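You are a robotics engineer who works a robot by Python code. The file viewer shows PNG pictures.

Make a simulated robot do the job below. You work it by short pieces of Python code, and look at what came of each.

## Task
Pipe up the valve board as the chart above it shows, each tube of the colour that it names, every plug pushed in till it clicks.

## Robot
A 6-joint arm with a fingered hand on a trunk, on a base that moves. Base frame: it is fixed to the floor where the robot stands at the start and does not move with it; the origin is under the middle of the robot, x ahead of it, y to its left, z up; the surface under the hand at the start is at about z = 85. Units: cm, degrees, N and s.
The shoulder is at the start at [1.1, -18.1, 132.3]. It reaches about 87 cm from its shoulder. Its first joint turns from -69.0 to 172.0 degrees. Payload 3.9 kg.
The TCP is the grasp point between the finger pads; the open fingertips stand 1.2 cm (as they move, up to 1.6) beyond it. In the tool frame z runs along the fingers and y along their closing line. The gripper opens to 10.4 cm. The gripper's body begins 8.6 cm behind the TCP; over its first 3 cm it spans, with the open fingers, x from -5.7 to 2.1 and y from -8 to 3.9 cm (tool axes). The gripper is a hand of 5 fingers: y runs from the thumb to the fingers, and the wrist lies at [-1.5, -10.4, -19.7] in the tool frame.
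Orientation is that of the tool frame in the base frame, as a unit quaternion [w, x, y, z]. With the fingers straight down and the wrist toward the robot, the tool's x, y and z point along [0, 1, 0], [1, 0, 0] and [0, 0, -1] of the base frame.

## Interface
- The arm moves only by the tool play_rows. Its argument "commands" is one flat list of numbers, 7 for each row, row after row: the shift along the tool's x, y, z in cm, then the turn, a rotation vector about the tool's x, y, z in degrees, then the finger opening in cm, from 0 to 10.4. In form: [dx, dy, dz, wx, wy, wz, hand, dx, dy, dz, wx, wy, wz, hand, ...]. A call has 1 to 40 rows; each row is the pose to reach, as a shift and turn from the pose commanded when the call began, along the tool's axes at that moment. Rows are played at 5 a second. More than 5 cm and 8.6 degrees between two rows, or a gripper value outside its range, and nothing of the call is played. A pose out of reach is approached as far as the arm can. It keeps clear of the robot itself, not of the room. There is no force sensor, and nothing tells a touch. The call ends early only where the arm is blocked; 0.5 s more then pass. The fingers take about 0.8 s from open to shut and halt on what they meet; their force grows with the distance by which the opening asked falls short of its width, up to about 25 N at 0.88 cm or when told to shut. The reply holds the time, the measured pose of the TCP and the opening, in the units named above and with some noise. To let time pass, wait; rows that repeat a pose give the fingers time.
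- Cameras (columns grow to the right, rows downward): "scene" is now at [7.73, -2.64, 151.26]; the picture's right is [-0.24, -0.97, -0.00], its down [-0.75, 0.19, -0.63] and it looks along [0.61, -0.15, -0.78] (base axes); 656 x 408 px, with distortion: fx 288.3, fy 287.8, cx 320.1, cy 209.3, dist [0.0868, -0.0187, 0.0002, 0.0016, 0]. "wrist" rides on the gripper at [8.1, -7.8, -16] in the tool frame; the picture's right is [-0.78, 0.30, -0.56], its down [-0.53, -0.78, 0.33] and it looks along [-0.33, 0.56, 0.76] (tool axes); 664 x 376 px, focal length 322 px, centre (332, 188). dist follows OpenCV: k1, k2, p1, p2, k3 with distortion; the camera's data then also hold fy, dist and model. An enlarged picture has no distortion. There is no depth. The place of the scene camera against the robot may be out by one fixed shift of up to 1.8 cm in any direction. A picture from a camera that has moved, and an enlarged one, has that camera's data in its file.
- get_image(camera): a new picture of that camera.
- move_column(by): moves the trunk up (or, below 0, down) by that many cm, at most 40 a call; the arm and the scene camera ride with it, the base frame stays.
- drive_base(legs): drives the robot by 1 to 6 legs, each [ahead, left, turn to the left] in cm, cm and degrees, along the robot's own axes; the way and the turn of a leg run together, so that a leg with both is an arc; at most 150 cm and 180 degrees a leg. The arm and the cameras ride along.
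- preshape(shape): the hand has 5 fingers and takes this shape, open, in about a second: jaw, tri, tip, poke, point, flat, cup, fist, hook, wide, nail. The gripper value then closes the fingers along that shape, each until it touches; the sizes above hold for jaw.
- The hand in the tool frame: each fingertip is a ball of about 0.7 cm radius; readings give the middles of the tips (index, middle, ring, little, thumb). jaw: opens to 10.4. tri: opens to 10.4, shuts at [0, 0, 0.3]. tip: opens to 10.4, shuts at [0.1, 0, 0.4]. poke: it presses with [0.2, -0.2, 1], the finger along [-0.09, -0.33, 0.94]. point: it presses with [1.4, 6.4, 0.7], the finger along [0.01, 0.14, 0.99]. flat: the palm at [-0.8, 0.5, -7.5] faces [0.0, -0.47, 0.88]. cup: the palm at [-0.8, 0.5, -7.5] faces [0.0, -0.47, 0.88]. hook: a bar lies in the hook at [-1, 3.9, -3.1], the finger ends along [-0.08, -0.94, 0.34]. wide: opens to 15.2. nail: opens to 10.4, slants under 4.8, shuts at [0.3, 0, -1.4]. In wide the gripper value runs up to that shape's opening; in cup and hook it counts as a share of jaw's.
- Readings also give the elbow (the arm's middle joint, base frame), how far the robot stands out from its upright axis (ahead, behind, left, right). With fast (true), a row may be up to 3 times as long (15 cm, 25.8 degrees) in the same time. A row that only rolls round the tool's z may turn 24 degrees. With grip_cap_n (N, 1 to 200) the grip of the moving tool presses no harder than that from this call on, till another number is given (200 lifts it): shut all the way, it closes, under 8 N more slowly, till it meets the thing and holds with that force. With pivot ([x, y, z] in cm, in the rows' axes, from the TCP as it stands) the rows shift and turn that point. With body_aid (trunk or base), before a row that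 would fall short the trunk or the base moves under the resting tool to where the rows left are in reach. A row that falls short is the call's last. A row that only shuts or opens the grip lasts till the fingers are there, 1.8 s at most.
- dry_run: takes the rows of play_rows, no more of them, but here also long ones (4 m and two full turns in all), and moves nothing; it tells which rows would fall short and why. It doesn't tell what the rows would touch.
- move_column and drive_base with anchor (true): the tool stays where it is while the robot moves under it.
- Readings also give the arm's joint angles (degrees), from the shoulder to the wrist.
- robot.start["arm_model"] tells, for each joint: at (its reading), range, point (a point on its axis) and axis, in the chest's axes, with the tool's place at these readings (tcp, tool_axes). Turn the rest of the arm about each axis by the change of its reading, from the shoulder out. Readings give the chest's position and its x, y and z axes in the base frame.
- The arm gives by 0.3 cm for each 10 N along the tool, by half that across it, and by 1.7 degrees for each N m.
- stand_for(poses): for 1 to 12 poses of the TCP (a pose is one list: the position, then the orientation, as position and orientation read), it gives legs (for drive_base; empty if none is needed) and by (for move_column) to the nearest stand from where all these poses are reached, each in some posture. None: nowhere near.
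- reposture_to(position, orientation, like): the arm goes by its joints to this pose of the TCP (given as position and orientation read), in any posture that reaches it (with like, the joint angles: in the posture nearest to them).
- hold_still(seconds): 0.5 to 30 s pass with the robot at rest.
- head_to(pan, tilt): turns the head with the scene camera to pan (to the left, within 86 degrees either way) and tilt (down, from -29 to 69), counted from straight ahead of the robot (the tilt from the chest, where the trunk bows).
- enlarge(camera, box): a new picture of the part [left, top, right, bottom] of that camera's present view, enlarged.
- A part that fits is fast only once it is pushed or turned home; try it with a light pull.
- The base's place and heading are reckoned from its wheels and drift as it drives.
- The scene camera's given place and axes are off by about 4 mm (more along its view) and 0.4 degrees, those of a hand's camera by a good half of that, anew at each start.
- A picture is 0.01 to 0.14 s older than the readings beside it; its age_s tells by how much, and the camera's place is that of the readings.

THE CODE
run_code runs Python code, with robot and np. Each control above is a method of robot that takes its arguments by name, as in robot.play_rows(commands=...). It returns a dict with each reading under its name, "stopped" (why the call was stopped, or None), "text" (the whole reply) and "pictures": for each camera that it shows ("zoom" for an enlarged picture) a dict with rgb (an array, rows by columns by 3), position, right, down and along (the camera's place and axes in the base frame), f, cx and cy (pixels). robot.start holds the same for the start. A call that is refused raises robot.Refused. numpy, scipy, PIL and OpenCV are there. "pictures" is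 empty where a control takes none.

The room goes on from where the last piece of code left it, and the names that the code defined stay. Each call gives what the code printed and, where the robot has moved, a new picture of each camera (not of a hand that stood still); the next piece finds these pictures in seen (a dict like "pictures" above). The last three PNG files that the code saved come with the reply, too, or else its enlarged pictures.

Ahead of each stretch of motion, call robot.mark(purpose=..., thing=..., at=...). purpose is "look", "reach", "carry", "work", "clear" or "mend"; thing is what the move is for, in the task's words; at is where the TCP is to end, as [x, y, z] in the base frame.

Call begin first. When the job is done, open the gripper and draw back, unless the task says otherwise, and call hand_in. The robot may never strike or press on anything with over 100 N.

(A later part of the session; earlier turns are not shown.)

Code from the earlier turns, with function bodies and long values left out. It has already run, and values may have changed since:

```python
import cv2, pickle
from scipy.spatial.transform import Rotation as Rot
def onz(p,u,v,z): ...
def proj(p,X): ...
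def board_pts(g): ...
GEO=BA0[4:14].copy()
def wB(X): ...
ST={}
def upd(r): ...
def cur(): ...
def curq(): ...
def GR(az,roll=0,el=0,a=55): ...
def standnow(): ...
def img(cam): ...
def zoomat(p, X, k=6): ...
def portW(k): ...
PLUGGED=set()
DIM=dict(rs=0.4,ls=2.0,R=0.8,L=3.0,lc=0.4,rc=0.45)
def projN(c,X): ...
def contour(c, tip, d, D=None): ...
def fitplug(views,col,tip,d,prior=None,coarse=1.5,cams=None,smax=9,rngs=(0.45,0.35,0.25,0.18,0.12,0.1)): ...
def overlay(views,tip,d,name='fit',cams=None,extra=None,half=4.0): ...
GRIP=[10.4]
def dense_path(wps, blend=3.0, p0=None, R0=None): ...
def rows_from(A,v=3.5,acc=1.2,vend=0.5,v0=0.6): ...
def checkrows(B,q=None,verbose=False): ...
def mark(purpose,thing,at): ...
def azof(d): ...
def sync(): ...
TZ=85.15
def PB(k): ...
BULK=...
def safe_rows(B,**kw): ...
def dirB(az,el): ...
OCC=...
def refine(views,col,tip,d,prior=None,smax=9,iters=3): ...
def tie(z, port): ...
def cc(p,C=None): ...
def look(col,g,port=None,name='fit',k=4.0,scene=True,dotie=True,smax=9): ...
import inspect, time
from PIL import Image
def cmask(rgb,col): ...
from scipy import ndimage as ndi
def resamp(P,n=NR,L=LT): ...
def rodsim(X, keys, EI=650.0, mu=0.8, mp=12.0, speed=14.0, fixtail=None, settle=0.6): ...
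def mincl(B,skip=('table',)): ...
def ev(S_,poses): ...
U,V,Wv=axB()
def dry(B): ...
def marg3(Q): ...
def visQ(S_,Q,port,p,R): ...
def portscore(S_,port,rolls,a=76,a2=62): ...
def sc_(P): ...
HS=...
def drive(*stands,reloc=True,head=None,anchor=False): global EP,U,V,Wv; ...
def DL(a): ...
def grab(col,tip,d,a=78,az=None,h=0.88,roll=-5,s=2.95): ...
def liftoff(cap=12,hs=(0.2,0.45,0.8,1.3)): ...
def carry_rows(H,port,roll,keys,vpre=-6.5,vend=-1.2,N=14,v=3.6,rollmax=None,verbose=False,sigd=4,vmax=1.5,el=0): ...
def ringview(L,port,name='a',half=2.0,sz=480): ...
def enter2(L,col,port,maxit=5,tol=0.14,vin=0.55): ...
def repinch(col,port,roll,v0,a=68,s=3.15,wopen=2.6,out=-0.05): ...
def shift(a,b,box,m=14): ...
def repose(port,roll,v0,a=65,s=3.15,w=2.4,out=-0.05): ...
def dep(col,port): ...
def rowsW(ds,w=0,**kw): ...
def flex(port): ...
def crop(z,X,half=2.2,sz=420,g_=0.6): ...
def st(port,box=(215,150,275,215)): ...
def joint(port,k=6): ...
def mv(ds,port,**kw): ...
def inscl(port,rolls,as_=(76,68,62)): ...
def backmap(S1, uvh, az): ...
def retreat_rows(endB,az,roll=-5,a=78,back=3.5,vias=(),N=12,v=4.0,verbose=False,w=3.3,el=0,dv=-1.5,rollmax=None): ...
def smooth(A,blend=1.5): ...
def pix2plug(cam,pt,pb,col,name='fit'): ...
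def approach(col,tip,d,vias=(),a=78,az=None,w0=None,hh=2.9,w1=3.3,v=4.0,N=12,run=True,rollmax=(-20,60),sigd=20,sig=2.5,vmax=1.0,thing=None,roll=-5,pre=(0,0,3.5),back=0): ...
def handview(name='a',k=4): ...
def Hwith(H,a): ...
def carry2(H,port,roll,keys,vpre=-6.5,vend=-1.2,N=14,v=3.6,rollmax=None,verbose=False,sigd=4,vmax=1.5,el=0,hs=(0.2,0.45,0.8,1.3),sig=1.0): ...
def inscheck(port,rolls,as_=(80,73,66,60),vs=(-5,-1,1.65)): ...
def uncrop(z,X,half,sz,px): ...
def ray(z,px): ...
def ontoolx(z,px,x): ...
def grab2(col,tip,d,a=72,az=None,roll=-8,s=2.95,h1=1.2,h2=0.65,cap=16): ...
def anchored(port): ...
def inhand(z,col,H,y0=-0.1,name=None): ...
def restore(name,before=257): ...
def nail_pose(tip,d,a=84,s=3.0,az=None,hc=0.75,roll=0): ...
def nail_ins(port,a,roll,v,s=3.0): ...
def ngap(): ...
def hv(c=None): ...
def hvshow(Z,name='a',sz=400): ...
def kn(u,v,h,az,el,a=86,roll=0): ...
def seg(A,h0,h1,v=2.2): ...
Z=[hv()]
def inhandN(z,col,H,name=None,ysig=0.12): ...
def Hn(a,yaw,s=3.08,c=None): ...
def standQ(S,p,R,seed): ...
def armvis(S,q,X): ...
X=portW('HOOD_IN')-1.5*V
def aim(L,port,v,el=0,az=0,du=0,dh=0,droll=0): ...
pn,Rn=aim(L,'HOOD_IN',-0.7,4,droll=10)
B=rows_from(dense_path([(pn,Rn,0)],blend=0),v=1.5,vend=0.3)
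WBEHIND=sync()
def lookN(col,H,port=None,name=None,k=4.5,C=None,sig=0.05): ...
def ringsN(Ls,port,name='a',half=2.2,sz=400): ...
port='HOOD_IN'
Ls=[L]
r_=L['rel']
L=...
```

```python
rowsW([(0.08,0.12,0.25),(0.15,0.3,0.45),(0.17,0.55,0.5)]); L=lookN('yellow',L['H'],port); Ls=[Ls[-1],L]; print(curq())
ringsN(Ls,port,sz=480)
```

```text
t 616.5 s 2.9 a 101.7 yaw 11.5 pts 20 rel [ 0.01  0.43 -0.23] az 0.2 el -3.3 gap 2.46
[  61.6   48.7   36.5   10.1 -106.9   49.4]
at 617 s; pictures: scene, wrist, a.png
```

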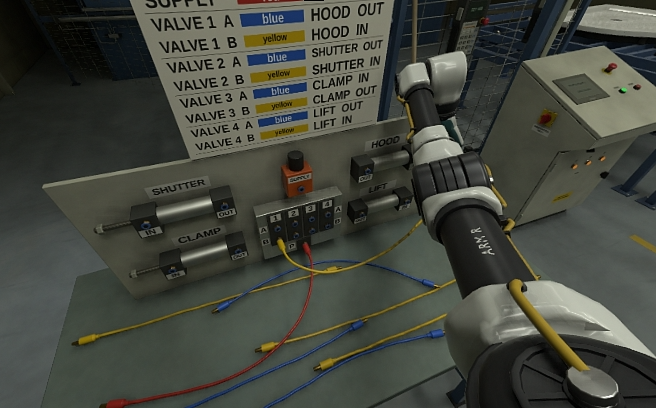

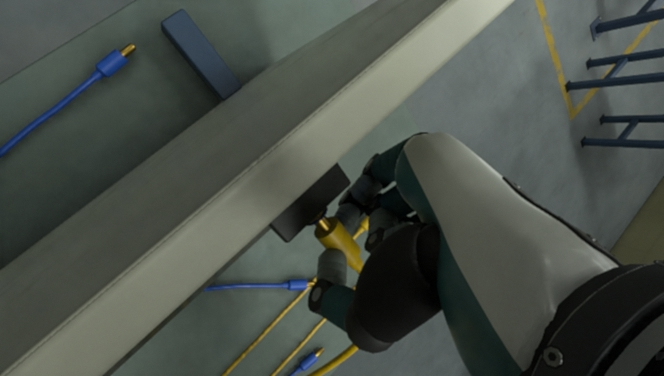

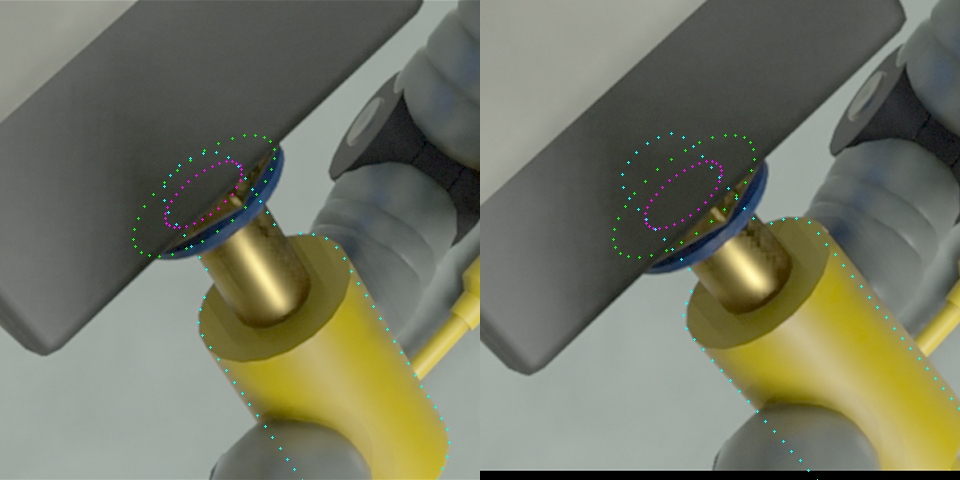

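```python
def collartie(z,port,r=0.775,v=0.05):
    z.pop('fix',None); c=cc(z); X=portW(port)+v*V; th=np.linspace(0,2*np.pi,120,endpoint=False); P=projN(c,X+r*(np.cos(th)[:,None]*U+np.sin(th)[:,None]*Wv)); sc=c['f']/((X-c['position'])@c['along'])
    T=np.roll(P,-1,0)-np.roll(P,1,0); N=np.c_[T[:,1],-T[:,0]]; N/=np.linalg.norm(N,axis=1)[:,None]; N*=np.sign(((P-P.mean(0))*N).sum(1))[:,None]
    fw=proj(c,X-V)-proj(c,X); fw/=np.linalg.norm(fw); k=N@fw>-0.05; P,N=P[k],N[k]
    im=z['rgb'].astype(np.float32); bl=ndi.gaussian_filter((im[...,2]-im[...,0])/(im.sum(2)+30),0.8); bl=np.clip((bl-0.04)/0.08,0,1); e=0.035*sc
    g_=np.arange(-0.55,0.551,0.015)*sc; G=np.stack(np.meshgrid(g_,g_),-1).reshape(-1,2); S=lambda Q:ndi.map_coordinates(bl,[Q[...,1],Q[...,0]],order=1)
    a_=S(P[None]+G[:,None]-e*N[None]); b_=S(P[None]+G[:,None]+e*N[None]); w=np.linalg.norm(T[k],axis=1)**0.5; sc_=((a_*(1-b_)-0.5*b_)*w).sum(1)/w.sum()-0.05*(G**2).sum(1)/sc**2; i=sc_.argmax(); z['fix']=G[i]; return (G[i]/sc).round(2),round(float(sc_[i]),2)
def inport(col,port,v0,name=None,k=5,C=None):
    w=sync(); p,R=cur(); X=portW(port); z=zoomat(w,X-1.3*V,k); z['tool']=(p,R); t=collartie(z,port); best_=None
    pr=lambda t,d:[((t-X)@U)/0.04,(t-X)[2]/0.04,(d@U)/0.1,d[2]/0.1]
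    for dv in (0,-0.3,0.3):
        t_,d_,_=fitplug([z],col,X+(v0+dv)*V,V,prior=pr,coarse=0.3,smax=4.2); t_,d_,info=refine([z],col,t_,d_,pr,iters=2,smax=4.2); n=int((np.abs(info['rr'])<0.04).sum())
        if best_ is None or n>best_[0]: best_=(n,t_,d_)
    n,t_,d_=best_; dl=R.T@d_
    print('t',ST['clock'],'depth',round((t_-X)@V,2),'az',round(azof(d_),1),'el',round(np.degrees(np.arcsin(d_[2])),1),'a',round(np.degrees(np.arctan2(dl[0],dl[2])),1),'pts',n,'tie',t,'gap',ngap()[0])
    return dict(H=(R.T@(t_-p),dl),tip=t_,d=d_,views=[z],rel=wB(t_)-PB(port),good=[n])
L=inport('yellow',port,0.5); ringsN([L],port,sz=520)
f=np.array(ST['fingertips']); p,R=cur(); print('pinch',wB(p+R@((f[0]+f[4])/2))-PB(port))
```

```text
t 616.5 depth 0.76 az 1.4 el 1.7 a 105.6 pts 30 tie (array([0.17, 0.2 ]), 0.87) gap 2.46
pinch [-0.14 -2.44 -0.09]
at 617 s; pictures: a.png
```

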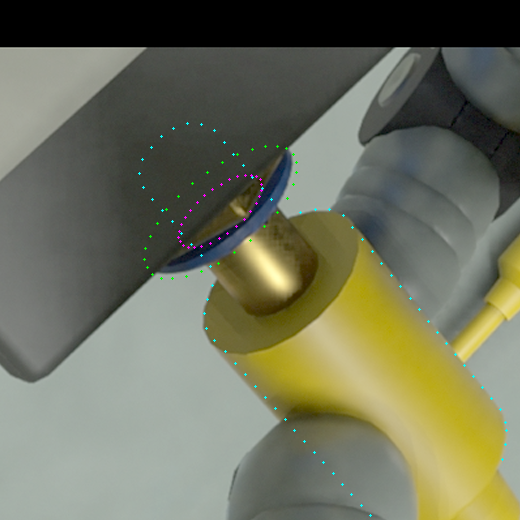

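```python
def pinchW():
    f=np.array(ST['fingertips']); p,R=cur(); C=(f[0]+f[4])/2; return p+R@C,C
def swing(port,a,roll,d=(0,0,0),cap=5,v=2.5,dry=False):
    X,C=pinchW(); R2=GR(0,roll,0,a); X2=X+d[0]*U+d[1]*V+d[2]*Wv; p,R=cur(); rv=Rot.from_matrix(R.T@R2).as_rotvec(); wps=[]
    for s in (0.33,0.67,1): Rs=R@Rot.from_rotvec(rv*s).as_matrix(); wps.append((X+(X2-X)*s-Rs@C,Rs,0))
    B=rows_from(dense_path(wps,blend=0),v=v,v0=0.8,vend=0.5); ck=checkrows(B); print(ck,mincl(B,skip=('table','port'+port)))
    if dry: return
    assert ck['margin']>2; safe_rows(B,grip_cap_n=cap)
S=np.array([standnow()])
for roll in (20,30,40):
    for a in (84,76):
        M,QQ=ev(S,[(wB(nail_ins(port,a,roll,v)[0]),0,roll,0,a) for v in (0.8,2.6)]); print(roll,a,M[:,0].round(0),QQ[0,0].round(0),round(armvis(S[0],QQ[0,0],portW(port)-V),1))
swing(port,84,30,d=(-0.07,0.1,0.09),dry=True)
```

```text
20 84 [11. 12.] [  33.   59.   68.   33. -104.   86.] 1.3
20 76 [16. 18.] [ 16.  70.  80.  49. -93. 102.] 3.5
30 84 [10. 12.] [  39.   60.   60.   40. -105.   82.] 3.3
30 76 [18. 18.] [ 20.  71.  73.  58. -93.  98.] 6.0
40 84 [10.  9.] [  48.   59.   48.   42. -105.   76.] 4.2
40 76 [20. 16.] [ 28.  69.  64.  63. -95.  92.] 7.7
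{'margin': 6.4, 'maxstep': 7.1, 'arm_clear': 38.5, 'q': array([  36.,   61.,   64.,   42., -106.,   85.])} (0.9, 'HOOD', 7)
at 617 s; pictures: none, as the robot has not moved
```

```python
mark('work','yellow tube plug into HOOD IN',nail_ins(port,78,30,1.6)[0])
swing(port,78,30,d=(-0.07,0.1,0.09),cap=5); L=inport('yellow',port,0.7); ringsN([L],port,sz=480); print('pinch',wB(pinchW()[0])-PB(port),ngap())
s=img('scene'); zs=zoomat(s,portW(port)-1.5*V,6); Image.fromarray(crop(zs,portW(port)-1.5*V,half=4,sz=480)).save('b.png')
```

```text
{'margin': 6.6, 'maxstep': 8.0, 'arm_clear': 38.5, 'q': array([ 23.,  69.,  74.,  56., -97.,  97.])} (1.0, 'HOOD', 7)
8 rows; err uvh [ 0.13  0.32 -0.11] ang 0.12 w 0.92 tcp [31.73 -1.99 26.1 ]
t 619.2 depth 0.75 az -3.7 el -6.2 a 74.5 pts 44 tie (array([0.07, 0.07]), 0.97) gap 2.52
pinch [-0.32 -1.95 -0.03] [ 2.52 -0.14 -1.33 -1.47  0.35  0.25]
at 619 s; pictures: scene, wrist, a.png, b.png
```

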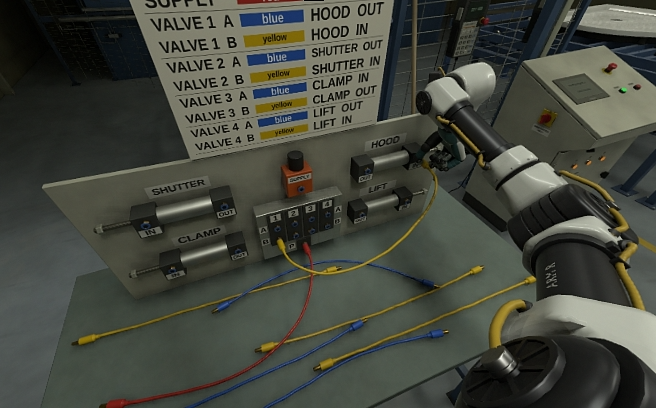

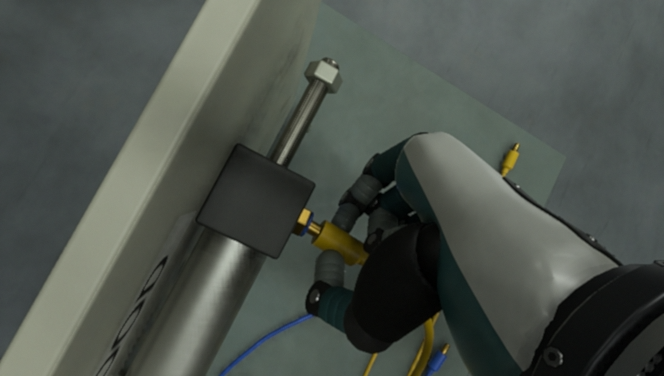

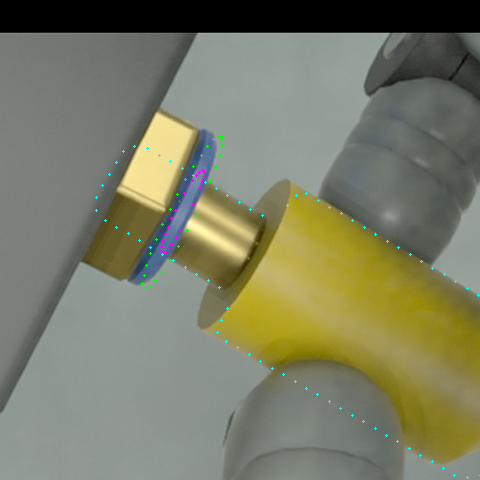

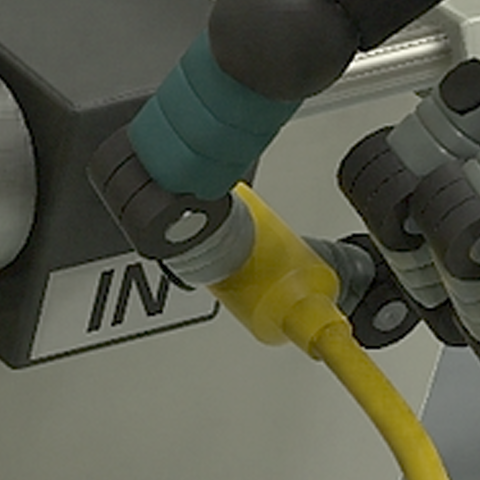

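```python
def inport2(col,port,v0,name='fit',k=5):
    w=sync(); p,R=cur(); X=portW(port); z=zoomat(w,X-1.6*V,k); z['tool']=(p,R); t=collartie(z,port); s=img('scene'); zs=zoomat(s,X-1.5*V,6); ts=tie(zs,port); vs=[z,zs]; best_=None
    pr=lambda t,d:[((t-0.4*d-X)@U)/0.04,(t-0.4*d-X)[2]/0.04,(d@U)/0.12,d[2]/0.12]
    for dv,el in ((0,0),(0,4),(0,-4)):
        t_,d_,_=fitplug(vs,col,X+(v0+dv)*V,dirB(0,el),prior=pr,coarse=0.25,smax=9,rngs=(.3,.22,.15,.1)); t_,d_,info=refine(vs,col,t_,d_,pr,iters=2,smax=9); n=int((np.abs(info['rr'])<0.04).sum())
        if best_ is None or n>best_[0]: best_=(n,t_,d_,info)
    n,t_,d_,info=best_; dl=R.T@d_; good=[];i0=0
    for m in info['M']: good.append(int((np.abs(info['rr'][i0:i0+len(m[1])])<0.04).sum())); i0+=len(m[1])
    if name: overlay(vs,t_,d_,name,half=3.4)
    print('t',ST['clock'],'depth',round((t_-X)@V,2),'az',round(azof(d_),1),'el',round(np.degrees(np.arcsin(d_[2])),1),'a',round(np.degrees(np.arctan2(dl[0],dl[2])),1),'pts',good,'tie',t,ts,'pinch FK',wB(pinchW()[0])-PB(port),'gap',ngap()[0])
    return dict(H=(R.T@(t_-p),dl),tip=t_,d=d_,views=vs,rel=wB(t_)-PB(port),good=good)
L=inport2('yellow',port,0.75)
```

```text
t 619.2 depth 0.72 az -4.1 el 1.2 a 81.2 pts [41, 30] tie (array([0.07, 0.07]), 0.97) None pinch FK [-0.32 -1.95 -0.03] gap 2.52
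at 619 s; pictures: fit.png
```

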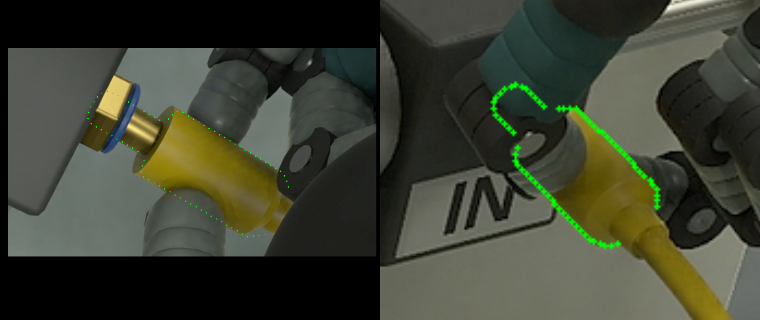

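```python
CV=[0.0]; sync(); v_ref=wB(cur()[0])[1]
def push(ds,col,port,v0,**kw):
    rowsW(ds,**kw); CV[0]+=ds[-1][1]; L=inport(col,port,v0); print('   cmd',round(CV[0],2),'moved',round(wB(cur()[0])[1]-v_ref,2),'pinch',wB(pinchW()[0])-PB(port),ngap()); return L
L=push([(0.17,0,0.05),(0.22,0.15,0.05),(0.18,0.4,0.05)],'yellow',port,0.9,grip_cap_n=20); ringsN([L],port,sz=480)
```

```text
t 620.3 depth 0.63 az 1.1 el -6.2 a 72.1 pts 36 tie (array([0.23, 0.13]), 0.94) gap 2.32
   cmd 0.4 moved 0.07 pinch [-0.08 -1.83  0.16] [ 2.32 -0.13 -1.4  -1.51  0.45  0.27]
at 620 s; pictures: scene, wrist, a.png
```

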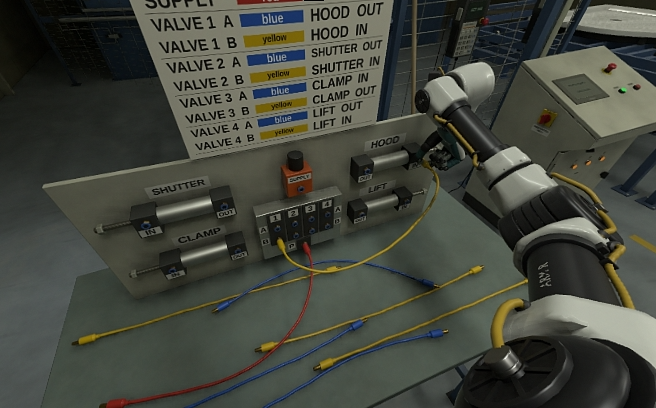

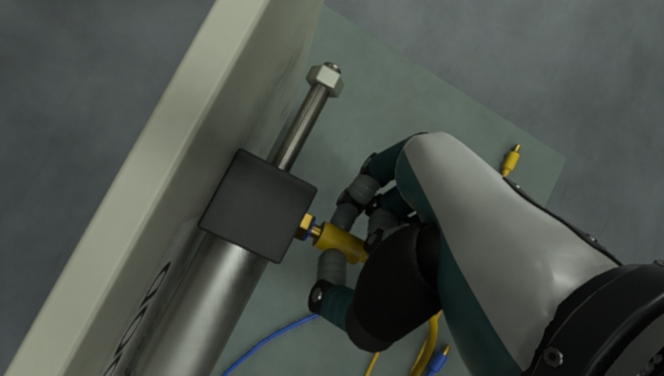

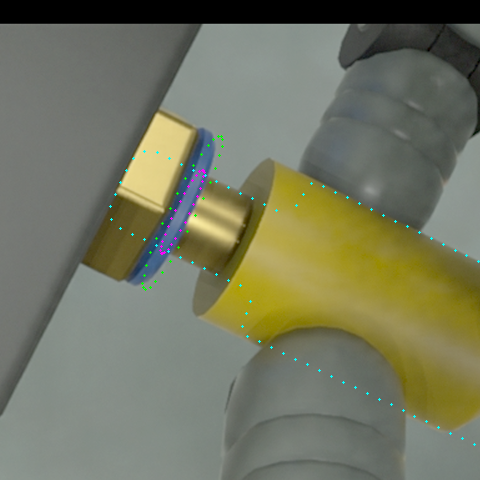

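```python
def sleevedepth(z,col,port,rng=(0.3,1.75)):
    c=cc(z); X=portW(port); th=np.linspace(0,2*np.pi,90,endpoint=False); ring=DIM['R']*(np.cos(th)[:,None]*U+np.sin(th)[:,None]*Wv); sc=c['f']/((X-c['position'])@c['along'])
    m=ndi.gaussian_filter(cmask(z['rgb'],col).astype(np.float32),0.7); fw=proj(c,X+V)-proj(c,X); fw/=np.linalg.norm(fw); lt=np.array([-fw[1],fw[0]]); out=[]
    S=lambda Q:ndi.map_coordinates(m,[Q[...,1],Q[...,0]],order=1)
    for v in np.arange(*rng,0.01):
        P=projN(c,X+(v-DIM['ls'])*V+ring); ctr=P.mean(0); l=(P-ctr)@lt/sc; k=((P-ctr)@fw>=-1)&(abs(l)>0.45)&(abs(l)<0.68); P=P[k]; b=-9
        for dl in np.arange(-0.15,0.151,0.05):
            Q=P+dl*sc*lt; b=max(b,(S(Q-0.03*sc*fw)*S(Q-0.12*sc*fw)-S(Q+0.03*sc*fw)).mean())
        out.append((b,v))
    o=np.array(out); k=o[:,0]>o[:,0].max()-0.05; return round(float(o[k,1].mean()),2),round(float(o[:,0].max()),2)
print(sleevedepth(L['views'][0],'yellow',port))
```

```text
(0.84, 0.59)
at 620 s; pictures: none, as the robot has not moved
```

```python
def push(ds,col,port,**kw):
    rowsW(ds,**kw); CV[0]+=ds[-1][1]; w=sync(); z=zoomat(w,portW(port)-0.8*V,5); t=collartie(z,port); v=sleevedepth(z,col,port)
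    print('t',ST['clock'],'depth',v,'tie',t,'cmd',round(CV[0],2),'moved',round(wB(cur()[0])[1]-v_ref,2),'pinch',wB(pinchW()[0])-PB(port),ngap()); Z.append(crop(z,portW(port)-0.8*V,half=2.2,sz=400)); Image.fromarray(np.hstack(Z[-3:])).save('a.png'); return v[0]
Z=[]; push([(0,0.25,-0.03),(0,0.5,-0.06)],'yellow',port,grip_cap_n=25)
```

```text
t 621.2 depth (0.97, 0.57) tie (array([0.16, 0.14]), 0.97) cmd 0.9 moved 0.33 pinch [-0.08 -1.75  0.05] [ 2.24 -0.11 -1.42 -1.55  0.28  0.08]
at 621 s; pictures: scene, wrist, a.png
```

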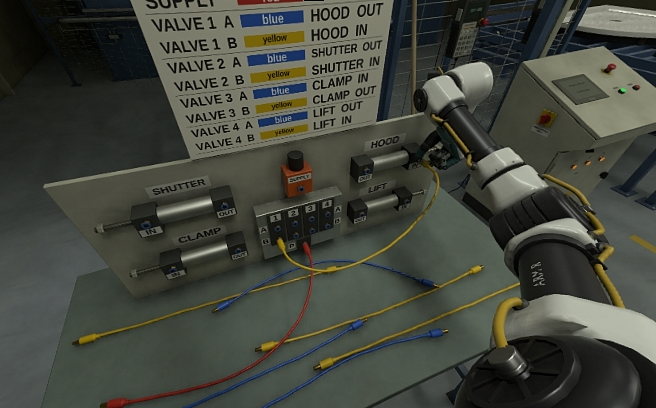

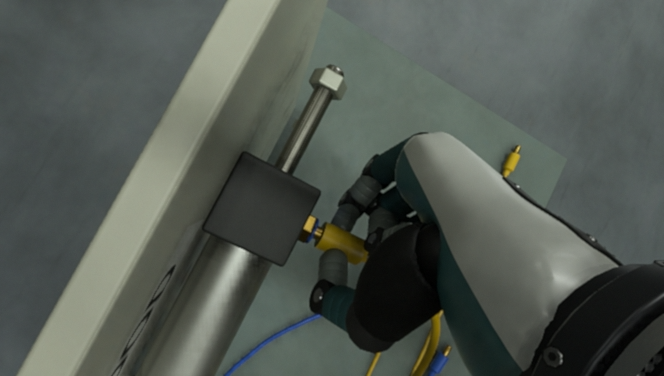

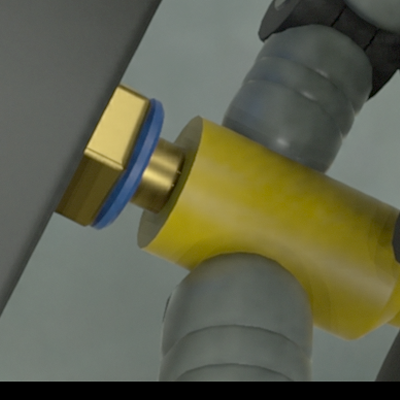

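```python
push([(0,0.25,0),(0,0.55,0)],'yellow',port,grip_cap_n=25)
```

```text
t 622.1 depth (1.38, 0.61) tie (array([0.11, 0.22]), 0.95) cmd 1.45 moved 0.84 pinch [-0.17 -1.24  0.16] [ 2.24 -0.11 -1.42 -1.55  0.28  0.08]
at 622 s; pictures: scene, wrist, a.png
```

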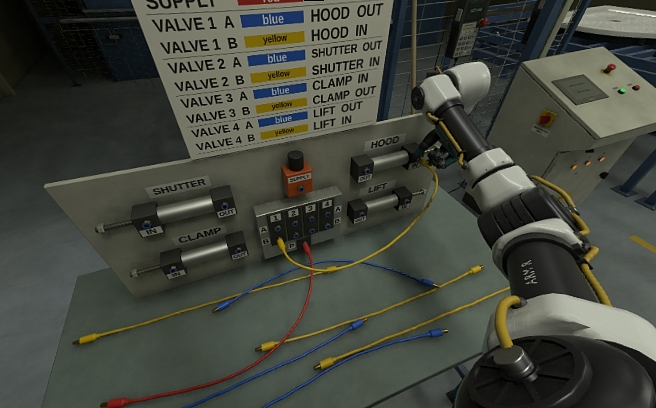

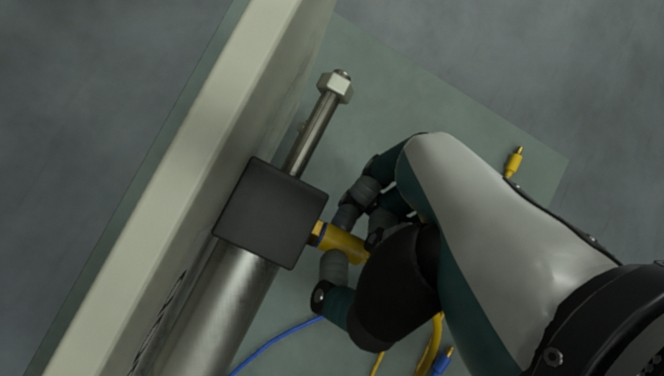

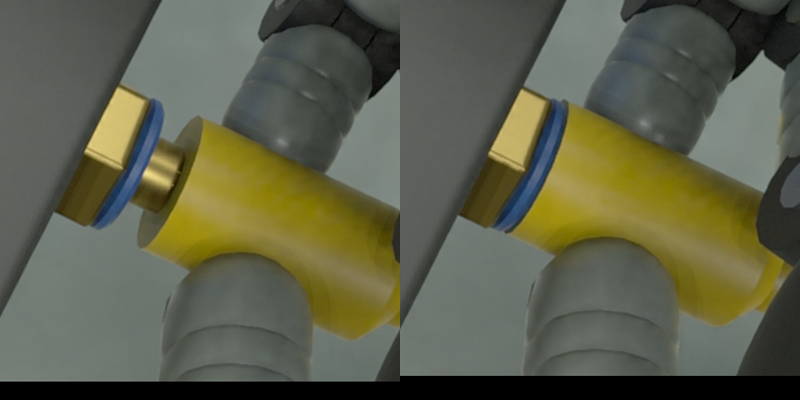

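```python
push([(0,0.3,0)],'yellow',port,grip_cap_n=25)
push([(0,-0.45,0),(0,-0.9,0),(0,-1.25,0)],'yellow',port)
```

```text
t 622.6 depth (1.37, 0.59) tie (array([0.08, 0.02]), 0.99) cmd 1.75 moved 1.08 pinch [-0.06 -1.01  0.14] [ 2.34 -0.16 -1.42 -1.49  0.28  0.04]
t 623.6 depth (1.39, 0.63) tie (array([ 0.22, -0.02]), 0.94) cmd 0.5 moved 0.81 pinch [-0.02 -1.16  0.07] [ 2.32 -0.12 -1.35 -1.52  0.41  0.14]
at 624 s; pictures: scene, wrist, a.png
```

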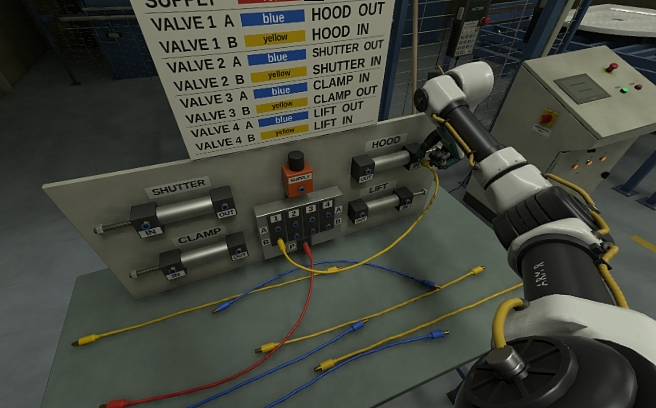

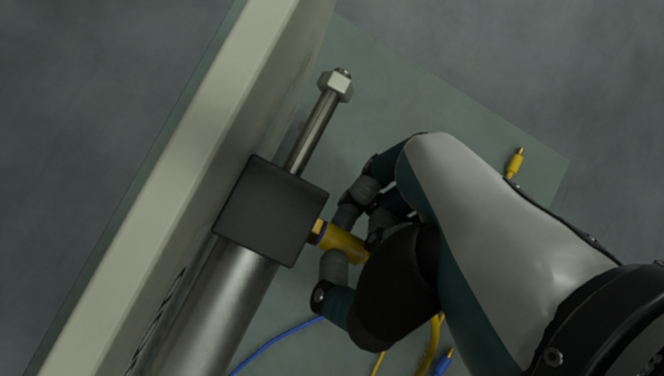

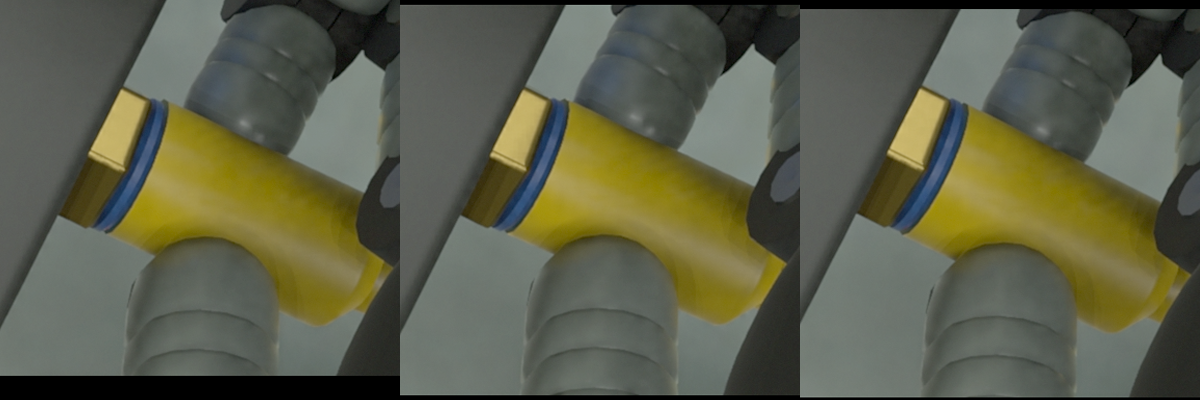

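```python
def letgo(port,thing,dv=0.32,w=2.8):
    p,R=cur(); mark('clear',thing,p+0.1*V); d1=R.T@(dv*V)
    upd(robot.play_rows(commands=[float(x) for w_ in (0,w) for x in [*d1,0,0,0,w_]])); GRIP[0]=w; PLUGGED.add(port); sync()
letgo('HOOD_IN','yellow tube plug in HOOD IN')
c=cc(WBEHIND); Image.fromarray((255*(WBEHIND['rgb']/255.)**0.6).astype(np.uint8)).resize((1328,752)).save('b.png')
for nm,px,h in (('tip',(124,37),0.75),('sleeve rear',(90,62),0.75),('tube',(50,92),0.3),('tube',(1,135),0.3),('foot end',(168,5),2),('foot',(222,85),2),('edge',(30,18),0),('edge',(0,42),0)):
    print(nm,wB(onz(c,*px,TZ+h)).round(1))
```

```text
tip [32.9 15.9  0.8]
sleeve rear [28.7 15.6  0.8]
tube [23.9 15.4  0.3]
tube [17.9 14.7  0.3]
foot end [38.4 15.9  2. ]
foot [37.7  6.7  2. ]
edge [27.4 21.3  0. ]
edge [24.  20.9  0. ]
at 625 s; pictures: scene, wrist, b.png
```

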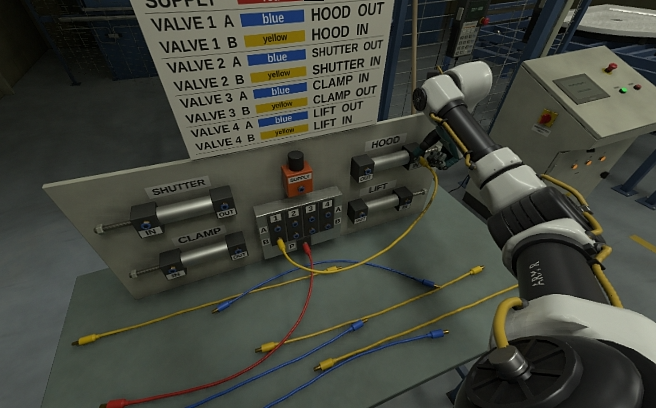

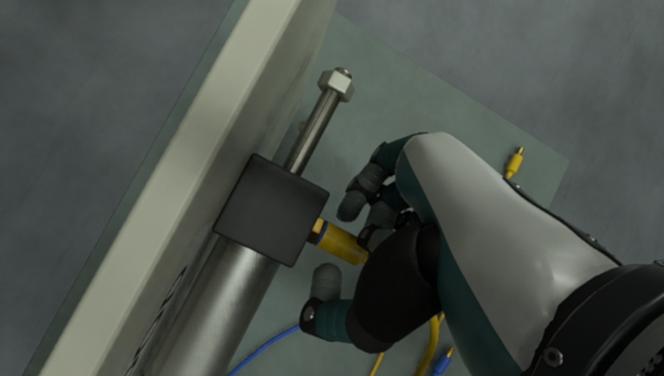

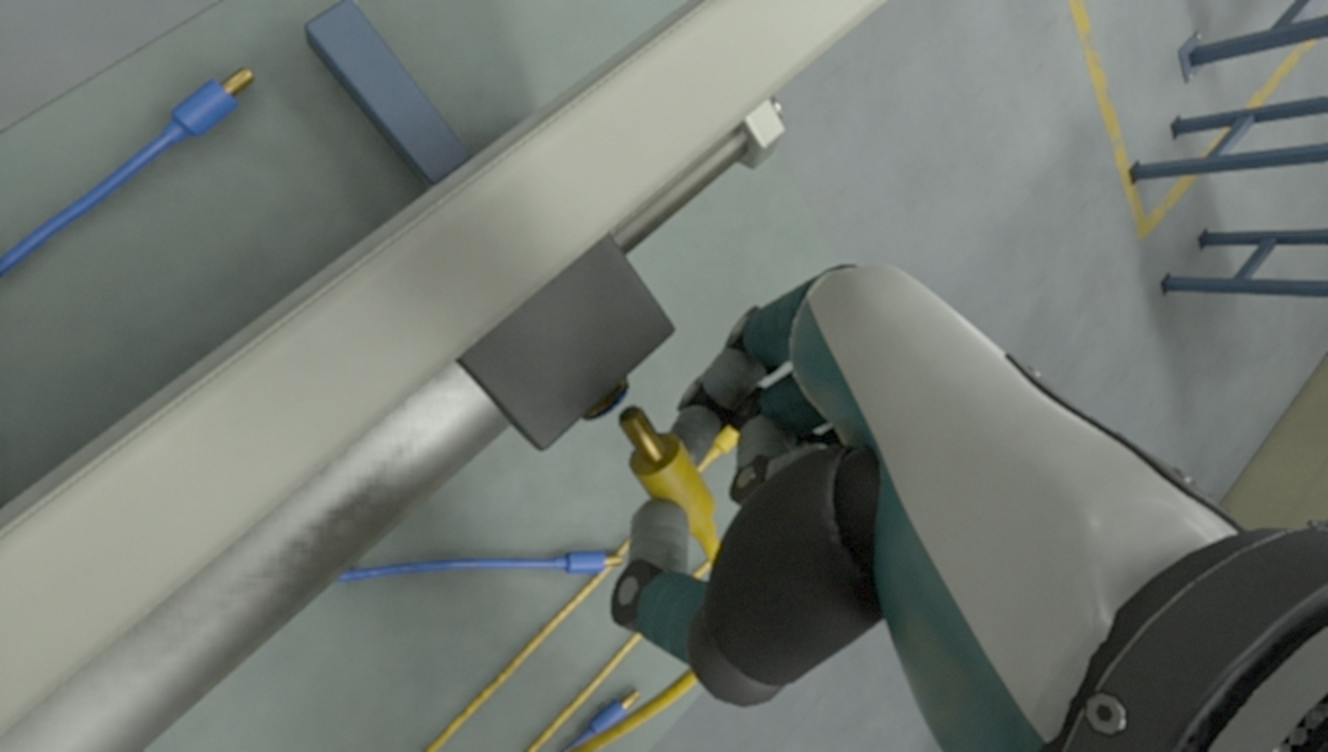

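```python
print(HS[:27].min(0),HS[:27].max(0),HS[:27].mean(0)); print(BULK); print(OCC[:14])
def rayz(z,px):
    c=cc(z); d=c['along']+(px[0]-c['cx'])/c['f']*c['right']+(px[1]-c['cy'])/c['f']*c['down']; return c['position'],d/np.linalg.norm(d)
def ontoolx(z,px,x):
    o,d=rayz(z,px); p,R=z['tool']; o=R.T@(o-p); d=R.T@d; return o+d*(x-o[0])/d[0]
w=sync(); print(ST['fingertips'])
for nm,px,x in (('thumb IP',(306,313),1.0),('thumb IP',(306,313),0.5),('index DIP',(349,171),1.1),('mid DIP',(363,233),-0.2)): print(nm,ontoolx(w,px,x).round(2))
p,R=cur(); s=img('scene'); zs=zoomat(s,p-5*R[:,2],4); zs['tool']=(p,R); Image.fromarray(crop(zs,p-5*R[:,2],half=11,sz=700)).save('a.png')
```

```text
[  5.52 -11.05 -19.78   0.  ] [ 11.34  -5.71 -14.21   0.  ] [  8.43  -8.38 -16.99   0.  ]
[[  0.    0.    0.3   1. ]
 [  2.5   0.    2.1   0.5]
 [  0.    3.5  -8.    2.5]
 [ -4.3   2.   -5.    1.5]
 [ -2.   -3.   -9.    3.5]
 [  8.6  -8.6 -17.2   3.3]
 [ -1.5 -10.4 -19.7   8. ]]
[[  0.    -1.6    0.2    0.95]
 [  0.    -2.6   -2.5    1.1 ]
 [ -0.3   -3.4   -5.5    1.7 ]
 [ -1.    -3.5   -8.5    2.2 ]
 [  0.     1.6    0.3    0.8 ]
 [  0.     3.2   -2.     0.9 ]
 [  0.5    3.3   -5.     1.1 ]
 [  0.5    1.5   -8.     2.  ]
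 [ -1.5   -2.   -11.     3.5 ]
 [ -1.5   -6.   -14.     4.2 ]
 [  8.6   -8.6  -17.2    2.4 ]
 [  4.5   -9.   -17.     1.5 ]
 [ -1.5  -10.4  -19.7    7.  ]]
[[0.22, 2.11, -1.41], [-0.77, -0.47, -4.82], [-2.44, -0.55, -5.85], [-3.71, -0.81, -6.43], [0.2, -2.24, -1.41]]
thumb IP [ 1.   -4.43 -2.21]
thumb IP [ 0.5  -4.19 -1.24]
index DIP [ 1.1   4.74 -1.54]
mid DIP [-0.2   0.42 -3.14]
at 625 s; pictures: a.png
```

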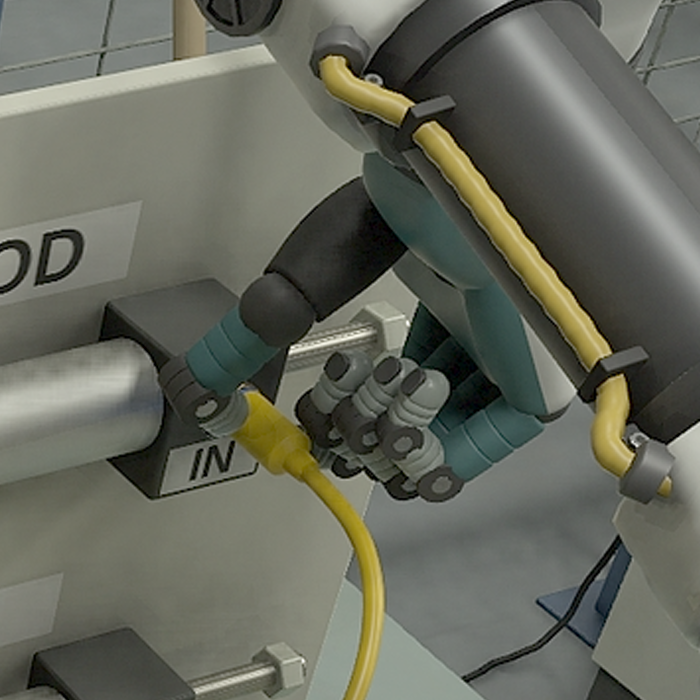

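```python
HS_tri=HS.copy()
HS=np.vstack([HS_tri[:27],[[0.2,-1.9,-1.41,0.75],[0.1,-4.1,-2.2,1.05],[-0.3,-4.6,-5.7,1.4],[-1,-3.8,-8.8,2.2],[0.22,1.8,-1.41,0.72],[0.3,3.5,-2.0,0.9],[0.4,4.6,-4.5,1.0],[0.5,2.0,-8.3,1.8],[-1.5,-2,-11,3.5],[-1.5,-6,-14,4.2],[4.5,-9,-17,1.5],[-1.5,-10.4,-19.7,6.5],[-1,0.4,-3.2,0.85],[-1.1,3.2,-3.6,0.9],[-2.7,0.3,-4.2,0.85],[-2.8,3.1,-4.3,0.9],[-4,0,-4.9,0.8],[-4.3,2.4,-5.2,0.9],[-4.5,1.5,-8,1.3],[0.0,-4.4,-4,0.9]]])
BULK_tri=BULK.copy(); BULK=np.array([[0.2,0,-1.44,0.7],[3.0,0,-0.8,0.4],[0,3.5,-8,2.5],[-4.3,2,-5,1.2],[-2,-3,-9,3.5],[8.6,-8.6,-17.2,3.3],[-1.5,-10.4,-19.7,7.5]])
def boxes():
    Bx=[('board',[-46,5.6,0],[46,7.8,36.5]),('chart',[-22,5.6,36],[22,9,75]),('manifold',[-12.6,1.1,4],[12.2,6,21]),('supply',[-3.3,1.1,24.5],[3.3,6,33.2]),('knob',[-2,1.3,33],[2,5.5,38]),('table',[-60,-39,-4],[60,21,0])]
    for k in ('HOOD','LIFT','SHUT','CLAMP'):
        a,b=PB(k+'_OUT'),PB(k+'_IN'); Bx.append((k,[min(a[0],b[0])-2.7,1.0,a[2]-3.4],[max(a[0],b[0])+2.7,6,a[2]+2.8])); s=np.sign(b[0]); Bx.append((k+'rod',[min(b[0],b[0]+s*12),2.2,a[2]-1.3],[max(b[0],b[0]+s*12),4.8,a[2]+1.3]))
    for k in board_pts(GEO):
        a=PB(k); Bx.append(('port'+k,a+[-.8,-4.0 if k in PLUGGED else -0.1,-.8],a+[.8,1.1,.8]))
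    return Bx
PAIRS={'1B':'HOOD_IN','2B':'SHUT_IN','3B':'CLAMP_OUT','4B':'LIFT_IN','1A':'HOOD_OUT','2A':'SHUT_OUT','3A':'CLAMP_IN','4A':'LIFT_OUT','P':'SUP'}
def loopsim(a,b):
    A_,B_=PB(a),PB(b); ch=np.linalg.norm(A_-B_); best_=None
    for D in np.arange(8,34,0.5):
        t=np.linspace(0,np.pi,15); P=np.array([A_+[0,1.65,0]]+[A_+(B_-A_)*(1-np.cos(x))/2+[0,-3-(D-3)*np.sin(x)**0.8,0] for x in np.r_[0,t[1:-1]]]+[B_+[0,-3,0],B_+[0,1.65,0]]); Ln=np.linalg.norm(np.diff(P,axis=0),axis=1).sum()
        if Ln>=66: break
    X=resamp(P); return rodsim(X,[(*(A_+[0,1.65,0]),0,0)],fixtail=anchored(b),settle=1.2)[-1]
t0=time.time(); LOOP={k:loopsim(k,v) for k,v in PAIRS.items()}; print(time.time()-t0)
for k,X in LOOP.items(): print(k,PAIRS[k],[x.round(0).astype(int).tolist() for x in X[5:-4:4]])
```

```text
1.8134546279907227
1B HOOD_IN [[-5, -7, 10], [2, -9, 6], [10, -10, 5], [18, -10, 7], [24, -9, 12], [28, -8, 19], [32, -6, 26]]
2B SHUT_IN [[-4, -7, 9], [-9, -10, 4], [-16, -10, 1], [-23, -10, 4], [-28, -9, 11], [-31, -9, 18], [-32, -6, 26]]
3B CLAMP_OUT [[3, -8, 10], [3, -14, 5], [-1, -20, 1], [-8, -22, 0], [-15, -18, 2], [-18, -12, 6], [-18, -6, 11]]
4B LIFT_IN [[7, -8, 10], [8, -14, 4], [13, -18, 1], [20, -20, 0], [28, -17, 2], [32, -12, 6], [32, -6, 11]]
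1A HOOD_OUT [[-6, -7, 14], [-3, -10, 7], [3, -11, 2], [11, -10, 4], [15, -10, 11], [17, -9, 18], [17, -6, 26]]
2A SHUT_OUT [[-2, -7, 14], [-3, -10, 6], [-9, -11, 1], [-16, -11, 3], [-18, -10, 10], [-18, -9, 18], [-18, -6, 26]]
3A CLAMP_IN [[2, -7, 14], [-1, -11, 7], [-7, -13, 2], [-15, -13, 0], [-23, -13, 1], [-29, -11, 6], [-32, -6, 11]]
4A LIFT_OUT [[6, -8, 14], [4, -13, 8], [5, -18, 2], [12, -21, 0], [19, -18, 2], [20, -12, 6], [18, -6, 12]]
P SUP [[0, -8, 5], [0, -14, 1], [0, -22, 2], [0, -23, 9], [0, -18, 15], [0, -12, 21], [0, -6, 26]]
at 625 s; pictures: none, as the robot has not moved
```

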